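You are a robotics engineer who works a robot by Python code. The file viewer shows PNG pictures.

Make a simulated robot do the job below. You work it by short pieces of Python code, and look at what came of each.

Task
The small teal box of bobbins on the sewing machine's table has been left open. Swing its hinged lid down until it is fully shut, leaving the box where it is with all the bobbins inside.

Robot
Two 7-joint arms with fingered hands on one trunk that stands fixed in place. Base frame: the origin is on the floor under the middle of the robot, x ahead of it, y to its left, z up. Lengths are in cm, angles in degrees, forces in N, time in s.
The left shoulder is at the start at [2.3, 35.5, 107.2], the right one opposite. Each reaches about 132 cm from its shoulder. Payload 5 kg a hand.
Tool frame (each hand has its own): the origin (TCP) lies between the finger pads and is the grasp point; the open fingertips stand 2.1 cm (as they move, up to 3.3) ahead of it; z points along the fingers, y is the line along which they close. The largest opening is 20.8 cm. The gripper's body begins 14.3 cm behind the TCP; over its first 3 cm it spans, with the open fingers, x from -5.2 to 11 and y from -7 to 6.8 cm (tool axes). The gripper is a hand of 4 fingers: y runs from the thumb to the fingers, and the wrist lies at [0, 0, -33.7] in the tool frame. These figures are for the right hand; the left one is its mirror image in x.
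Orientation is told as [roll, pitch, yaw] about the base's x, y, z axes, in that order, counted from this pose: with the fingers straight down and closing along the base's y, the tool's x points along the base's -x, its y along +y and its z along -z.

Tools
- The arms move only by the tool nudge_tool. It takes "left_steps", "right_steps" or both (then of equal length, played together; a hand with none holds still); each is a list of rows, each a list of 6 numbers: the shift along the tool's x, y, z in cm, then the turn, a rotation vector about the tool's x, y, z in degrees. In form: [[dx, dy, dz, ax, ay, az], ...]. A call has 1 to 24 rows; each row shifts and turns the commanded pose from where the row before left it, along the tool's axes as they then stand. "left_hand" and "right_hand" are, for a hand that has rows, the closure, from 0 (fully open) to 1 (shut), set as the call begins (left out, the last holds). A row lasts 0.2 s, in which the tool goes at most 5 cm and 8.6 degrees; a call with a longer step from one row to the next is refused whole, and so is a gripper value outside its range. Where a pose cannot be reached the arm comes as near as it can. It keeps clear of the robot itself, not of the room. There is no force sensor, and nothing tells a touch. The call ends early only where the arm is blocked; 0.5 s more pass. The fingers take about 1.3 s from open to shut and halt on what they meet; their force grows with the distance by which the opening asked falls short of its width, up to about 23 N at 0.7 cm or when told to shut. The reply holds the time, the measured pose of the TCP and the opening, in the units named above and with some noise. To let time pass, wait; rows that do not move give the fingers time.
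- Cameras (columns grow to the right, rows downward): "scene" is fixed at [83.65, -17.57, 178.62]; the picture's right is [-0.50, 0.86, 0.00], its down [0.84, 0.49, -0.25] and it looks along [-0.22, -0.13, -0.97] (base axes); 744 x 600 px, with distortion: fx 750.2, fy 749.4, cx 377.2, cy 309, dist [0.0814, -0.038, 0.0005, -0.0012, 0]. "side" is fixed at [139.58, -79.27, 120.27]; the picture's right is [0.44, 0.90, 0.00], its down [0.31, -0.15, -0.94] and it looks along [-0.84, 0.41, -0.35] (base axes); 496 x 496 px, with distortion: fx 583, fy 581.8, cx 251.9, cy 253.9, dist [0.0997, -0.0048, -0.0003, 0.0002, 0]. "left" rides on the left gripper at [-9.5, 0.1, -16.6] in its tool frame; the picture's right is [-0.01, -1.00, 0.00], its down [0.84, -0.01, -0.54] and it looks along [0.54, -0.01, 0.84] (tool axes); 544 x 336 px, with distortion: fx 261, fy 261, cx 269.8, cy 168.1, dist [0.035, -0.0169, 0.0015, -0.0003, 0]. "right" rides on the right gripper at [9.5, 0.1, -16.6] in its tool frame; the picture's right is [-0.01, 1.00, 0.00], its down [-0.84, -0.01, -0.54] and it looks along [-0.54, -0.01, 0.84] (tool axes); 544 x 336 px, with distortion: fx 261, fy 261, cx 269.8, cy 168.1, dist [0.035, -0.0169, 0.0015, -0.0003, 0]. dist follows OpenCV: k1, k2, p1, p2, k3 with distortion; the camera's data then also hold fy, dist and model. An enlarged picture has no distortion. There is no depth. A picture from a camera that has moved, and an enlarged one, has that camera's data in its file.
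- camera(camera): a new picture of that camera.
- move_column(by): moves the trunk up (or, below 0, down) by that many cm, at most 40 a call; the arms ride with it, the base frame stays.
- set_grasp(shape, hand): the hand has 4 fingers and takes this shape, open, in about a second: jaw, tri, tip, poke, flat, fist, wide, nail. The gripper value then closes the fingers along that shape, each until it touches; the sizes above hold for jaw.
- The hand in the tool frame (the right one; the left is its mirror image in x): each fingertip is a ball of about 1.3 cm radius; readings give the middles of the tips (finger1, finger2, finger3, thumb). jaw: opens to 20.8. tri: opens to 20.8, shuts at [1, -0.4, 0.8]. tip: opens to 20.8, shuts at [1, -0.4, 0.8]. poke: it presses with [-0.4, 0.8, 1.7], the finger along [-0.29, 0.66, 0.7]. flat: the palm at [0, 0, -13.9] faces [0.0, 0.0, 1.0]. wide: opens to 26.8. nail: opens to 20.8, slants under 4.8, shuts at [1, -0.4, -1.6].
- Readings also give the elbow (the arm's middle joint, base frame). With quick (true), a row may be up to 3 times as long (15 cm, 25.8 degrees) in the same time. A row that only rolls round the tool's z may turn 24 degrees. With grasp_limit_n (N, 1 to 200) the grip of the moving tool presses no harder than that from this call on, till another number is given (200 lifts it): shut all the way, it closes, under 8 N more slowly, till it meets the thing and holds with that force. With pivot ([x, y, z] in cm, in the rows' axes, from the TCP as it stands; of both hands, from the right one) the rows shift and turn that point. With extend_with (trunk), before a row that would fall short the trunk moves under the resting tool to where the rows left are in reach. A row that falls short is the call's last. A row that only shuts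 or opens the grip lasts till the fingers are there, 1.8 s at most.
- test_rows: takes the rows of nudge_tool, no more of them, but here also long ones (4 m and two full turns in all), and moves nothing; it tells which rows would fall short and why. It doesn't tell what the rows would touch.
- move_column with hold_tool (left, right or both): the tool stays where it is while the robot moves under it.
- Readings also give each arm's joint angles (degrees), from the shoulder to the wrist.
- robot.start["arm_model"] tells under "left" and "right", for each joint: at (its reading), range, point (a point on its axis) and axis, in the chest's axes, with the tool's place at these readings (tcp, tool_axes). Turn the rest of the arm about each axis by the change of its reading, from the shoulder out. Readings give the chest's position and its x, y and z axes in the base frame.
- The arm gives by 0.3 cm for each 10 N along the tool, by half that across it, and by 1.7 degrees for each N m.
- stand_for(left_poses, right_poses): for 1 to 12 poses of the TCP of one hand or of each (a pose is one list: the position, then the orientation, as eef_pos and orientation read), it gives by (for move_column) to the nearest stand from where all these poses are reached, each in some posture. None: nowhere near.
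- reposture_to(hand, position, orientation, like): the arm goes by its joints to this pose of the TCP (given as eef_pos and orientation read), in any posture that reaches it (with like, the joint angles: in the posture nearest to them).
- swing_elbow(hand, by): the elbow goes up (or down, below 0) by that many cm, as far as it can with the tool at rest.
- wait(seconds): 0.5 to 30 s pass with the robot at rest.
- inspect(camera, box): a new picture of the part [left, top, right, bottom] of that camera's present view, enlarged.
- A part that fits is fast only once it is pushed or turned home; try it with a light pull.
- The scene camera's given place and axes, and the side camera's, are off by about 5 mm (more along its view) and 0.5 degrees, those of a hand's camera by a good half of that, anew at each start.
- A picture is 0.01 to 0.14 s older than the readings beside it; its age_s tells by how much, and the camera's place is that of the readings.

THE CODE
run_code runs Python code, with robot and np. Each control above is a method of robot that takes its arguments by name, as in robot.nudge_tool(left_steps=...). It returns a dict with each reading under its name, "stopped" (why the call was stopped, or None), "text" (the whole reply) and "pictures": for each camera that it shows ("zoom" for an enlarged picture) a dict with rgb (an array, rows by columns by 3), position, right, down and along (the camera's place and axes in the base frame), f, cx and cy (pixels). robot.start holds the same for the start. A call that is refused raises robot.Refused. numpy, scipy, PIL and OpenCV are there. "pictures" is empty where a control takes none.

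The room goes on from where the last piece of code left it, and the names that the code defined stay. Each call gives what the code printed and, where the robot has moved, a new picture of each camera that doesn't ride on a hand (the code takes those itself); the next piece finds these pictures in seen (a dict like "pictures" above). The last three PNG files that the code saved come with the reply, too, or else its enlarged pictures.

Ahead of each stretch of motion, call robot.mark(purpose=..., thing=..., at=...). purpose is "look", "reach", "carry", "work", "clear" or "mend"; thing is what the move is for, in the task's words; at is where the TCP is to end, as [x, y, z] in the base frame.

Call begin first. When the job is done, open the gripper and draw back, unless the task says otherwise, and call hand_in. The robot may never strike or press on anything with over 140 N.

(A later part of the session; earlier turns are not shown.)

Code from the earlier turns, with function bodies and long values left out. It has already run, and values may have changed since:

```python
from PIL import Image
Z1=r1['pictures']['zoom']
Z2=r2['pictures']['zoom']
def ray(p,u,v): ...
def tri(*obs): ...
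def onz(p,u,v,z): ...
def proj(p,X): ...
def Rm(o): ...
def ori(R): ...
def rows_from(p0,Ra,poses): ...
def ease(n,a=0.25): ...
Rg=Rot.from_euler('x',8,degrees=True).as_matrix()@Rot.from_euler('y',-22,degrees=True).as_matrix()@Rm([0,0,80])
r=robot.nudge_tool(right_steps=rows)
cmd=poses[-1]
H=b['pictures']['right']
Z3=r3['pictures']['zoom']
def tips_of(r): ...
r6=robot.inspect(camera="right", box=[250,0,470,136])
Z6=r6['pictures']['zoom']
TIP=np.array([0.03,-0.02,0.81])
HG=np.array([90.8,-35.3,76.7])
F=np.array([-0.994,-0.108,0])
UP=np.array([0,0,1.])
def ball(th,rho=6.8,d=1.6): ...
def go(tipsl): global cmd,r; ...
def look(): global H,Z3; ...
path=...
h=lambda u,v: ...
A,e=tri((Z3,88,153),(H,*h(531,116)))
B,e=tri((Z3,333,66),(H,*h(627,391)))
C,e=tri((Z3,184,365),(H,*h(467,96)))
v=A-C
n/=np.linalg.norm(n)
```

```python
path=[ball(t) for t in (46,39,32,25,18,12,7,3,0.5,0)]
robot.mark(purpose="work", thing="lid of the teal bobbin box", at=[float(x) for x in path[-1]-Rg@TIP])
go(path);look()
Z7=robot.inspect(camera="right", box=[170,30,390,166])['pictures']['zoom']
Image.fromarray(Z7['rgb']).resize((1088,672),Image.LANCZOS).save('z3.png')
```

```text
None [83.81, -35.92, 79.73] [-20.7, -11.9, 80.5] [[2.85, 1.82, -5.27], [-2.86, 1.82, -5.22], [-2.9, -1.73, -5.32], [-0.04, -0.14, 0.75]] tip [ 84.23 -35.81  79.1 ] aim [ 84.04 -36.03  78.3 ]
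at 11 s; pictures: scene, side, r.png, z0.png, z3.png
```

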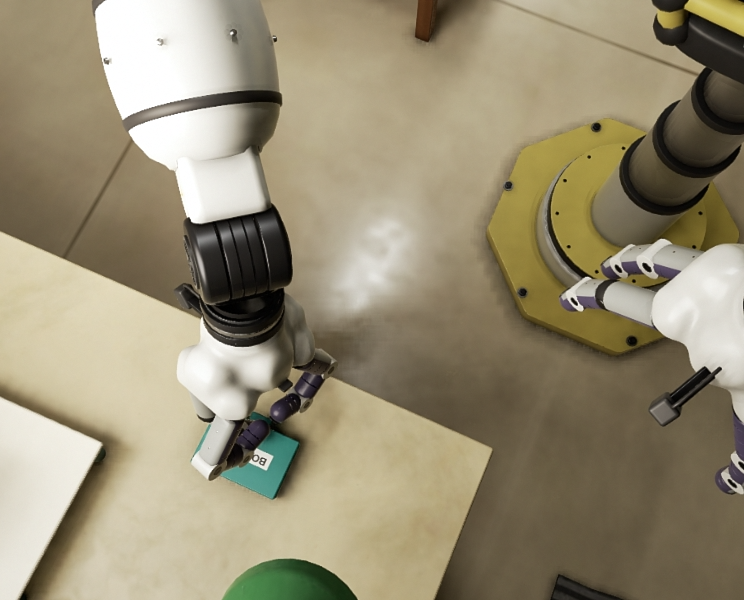

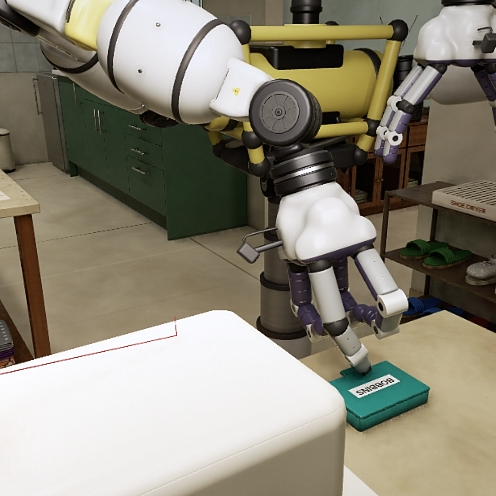

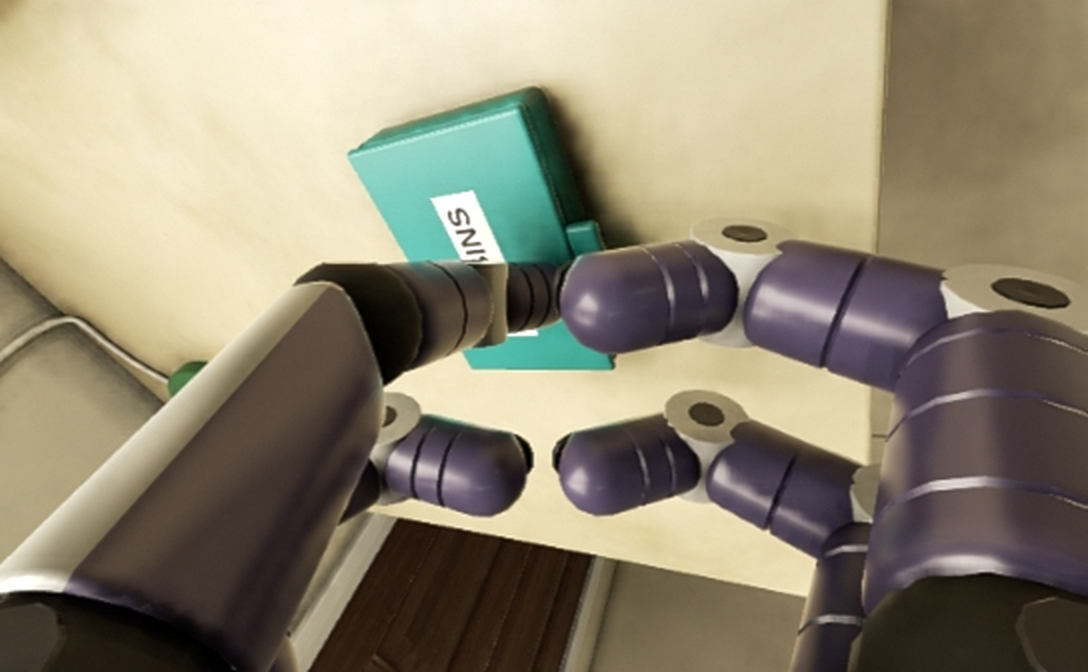

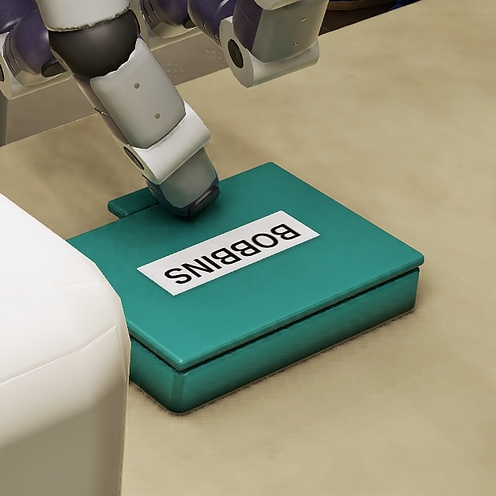

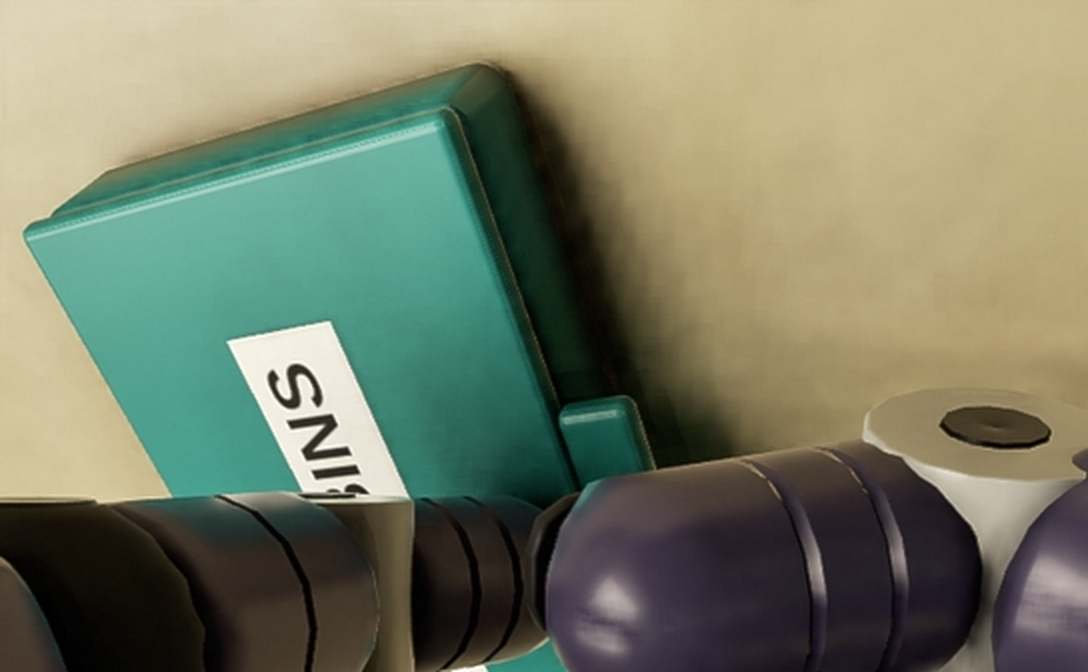

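```python
C,e=tri((Z3,182,364),(H,*h(351,155)));print('backA',C,e)
D,e=tri((Z3,421,257),(H,*h(471,368)));print('backB',D,e)
B,e=tri((Z3,271,164),(H,*h(612,367)));print('frontB',B,e)
T,e=tri((Z3,110,203),(H,*h(595,225)));print('tab',T,e)
v=B-D;print(np.linalg.norm(v),np.degrees(np.arctan2(v[2],v@F)))
print(onz(H,*h(520,108),C[2]))
```

```text
backA [ 91.83 -41.13  76.9 ] [np.float64(0.11226386262622788), np.float64(0.11226386262622795)]
backB [ 90.59 -29.43  77.06] [np.float64(0.028054331129979484), np.float64(0.028054331130003336)]
frontB [ 82.76 -30.17  76.93] [np.float64(0.10602537058586159), np.float64(0.10602537058585382)]
tab [ 82.26 -37.57  76.88] [np.float64(0.15039770471189454), np.float64(0.15039770471189715)]
7.8586091109035525 -0.9971079239329479
[ 83.96 -42.16  76.9 ]
at 11 s; pictures: none, as the robot has not moved
```

```python
a=ball(0)
path=[a+np.array(d) for d in ([0,0,0.8],[0,0,2.3],[-0.4,-0.2,4.6],[-1.6,-0.8,7.4],[-3.6,-1.8,10.2],[-6.2,-3.1,12.7],[-9,-4.5,14.7],[-11.2,-5.6,16],[-12.5,-6.2,16.6],[-13,-6.5,16.8])]
t=robot.test_rows(right_steps=rows_from(cmd[0],cmd[1],[(x-Rg@TIP,Rg) for x in path]));print(t['text'])
if 'every row is in reach' in t['text']:
    robot.mark(purpose="clear", thing="lid of the teal bobbin box", at=[float(x) for x in path[-1]-Rg@TIP])
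    go(path);look()
    Z8=robot.inspect(camera="scene", box=[160,390,320,520])['pictures']['zoom'];Image.fromarray(Z8['rgb']).save('z2.png')
```

```text
every row is in reach
right fingertips at the last pose, as now bent (base frame): [[66.6, -45.6, 99.5], [67.5, -40.0, 100.7], [70.7, -40.8, 101.9], [71.1, -42.4, 95.1]]
None [70.59, -42.5, 95.87] [-20.5, -11.9, 80.5] [[2.85, 1.82, -5.27], [-2.86, 1.82, -5.22], [-2.9, -1.73, -5.32], [-0.01, 0.02, 1.01]] tip [ 70.95 -42.35  94.94] aim [ 71.04 -42.53  95.1 ]
at 14 s; pictures: scene, side, r.png, z0.png, z2.png
```

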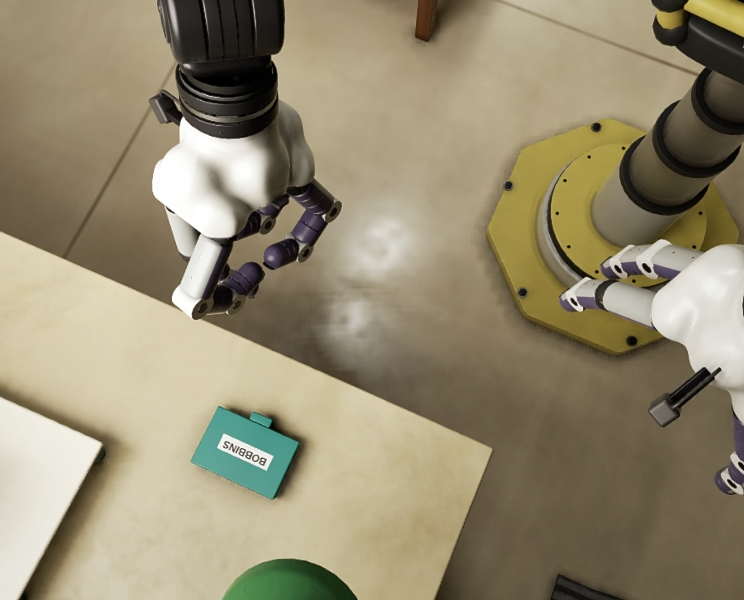

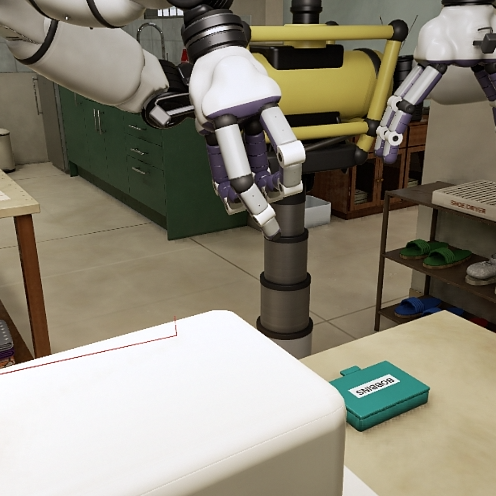

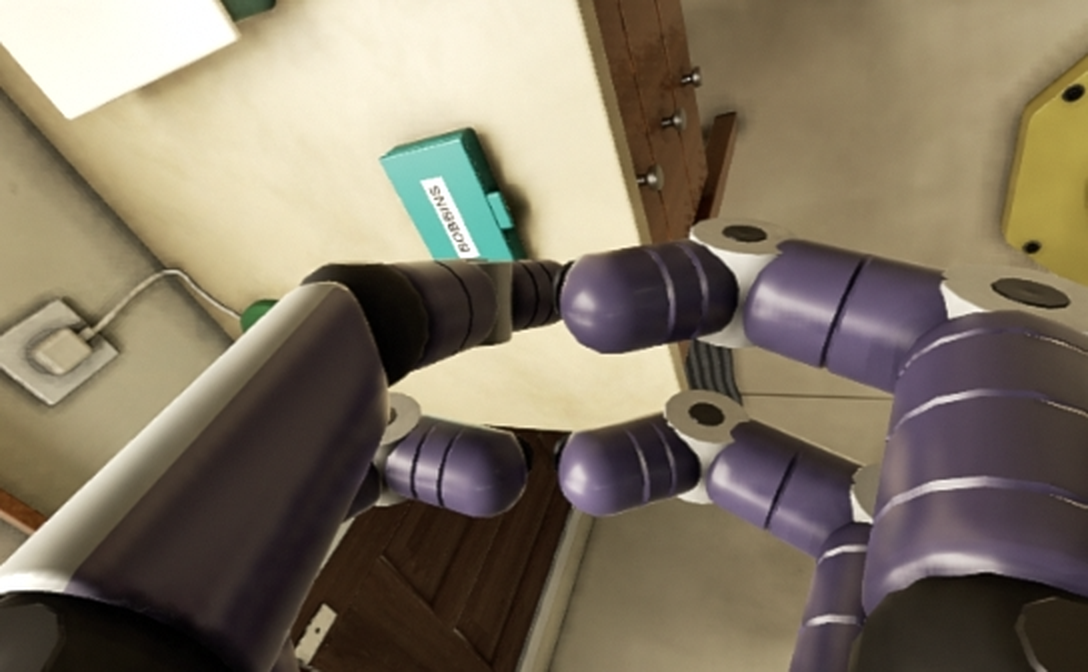

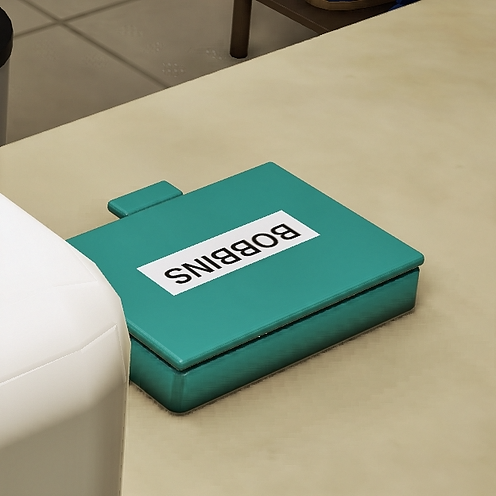

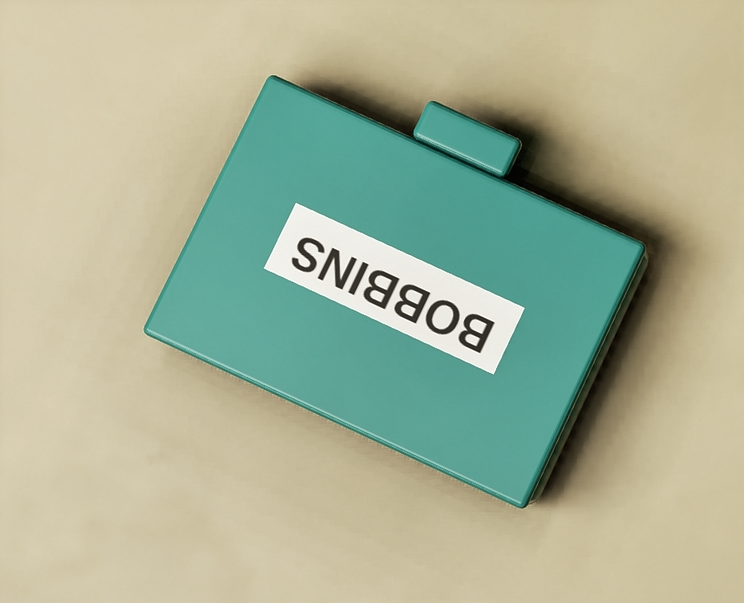

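```python
Z9=robot.inspect(camera="right", box=[170,55,300,135])['pictures']['zoom']
Image.fromarray(Z9['rgb']).resize((1088,672),Image.LANCZOS).save('z3.png')
```

```text
at 14 s; pictures: z3.png
```

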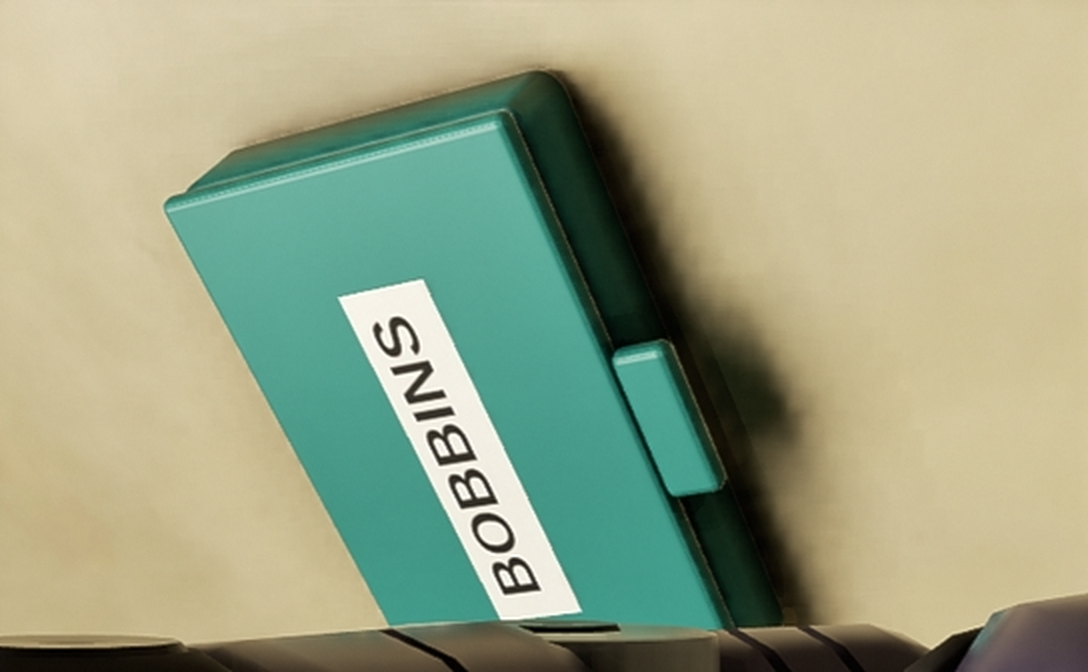

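Request:
hand_in()

```text
Handed in.
```

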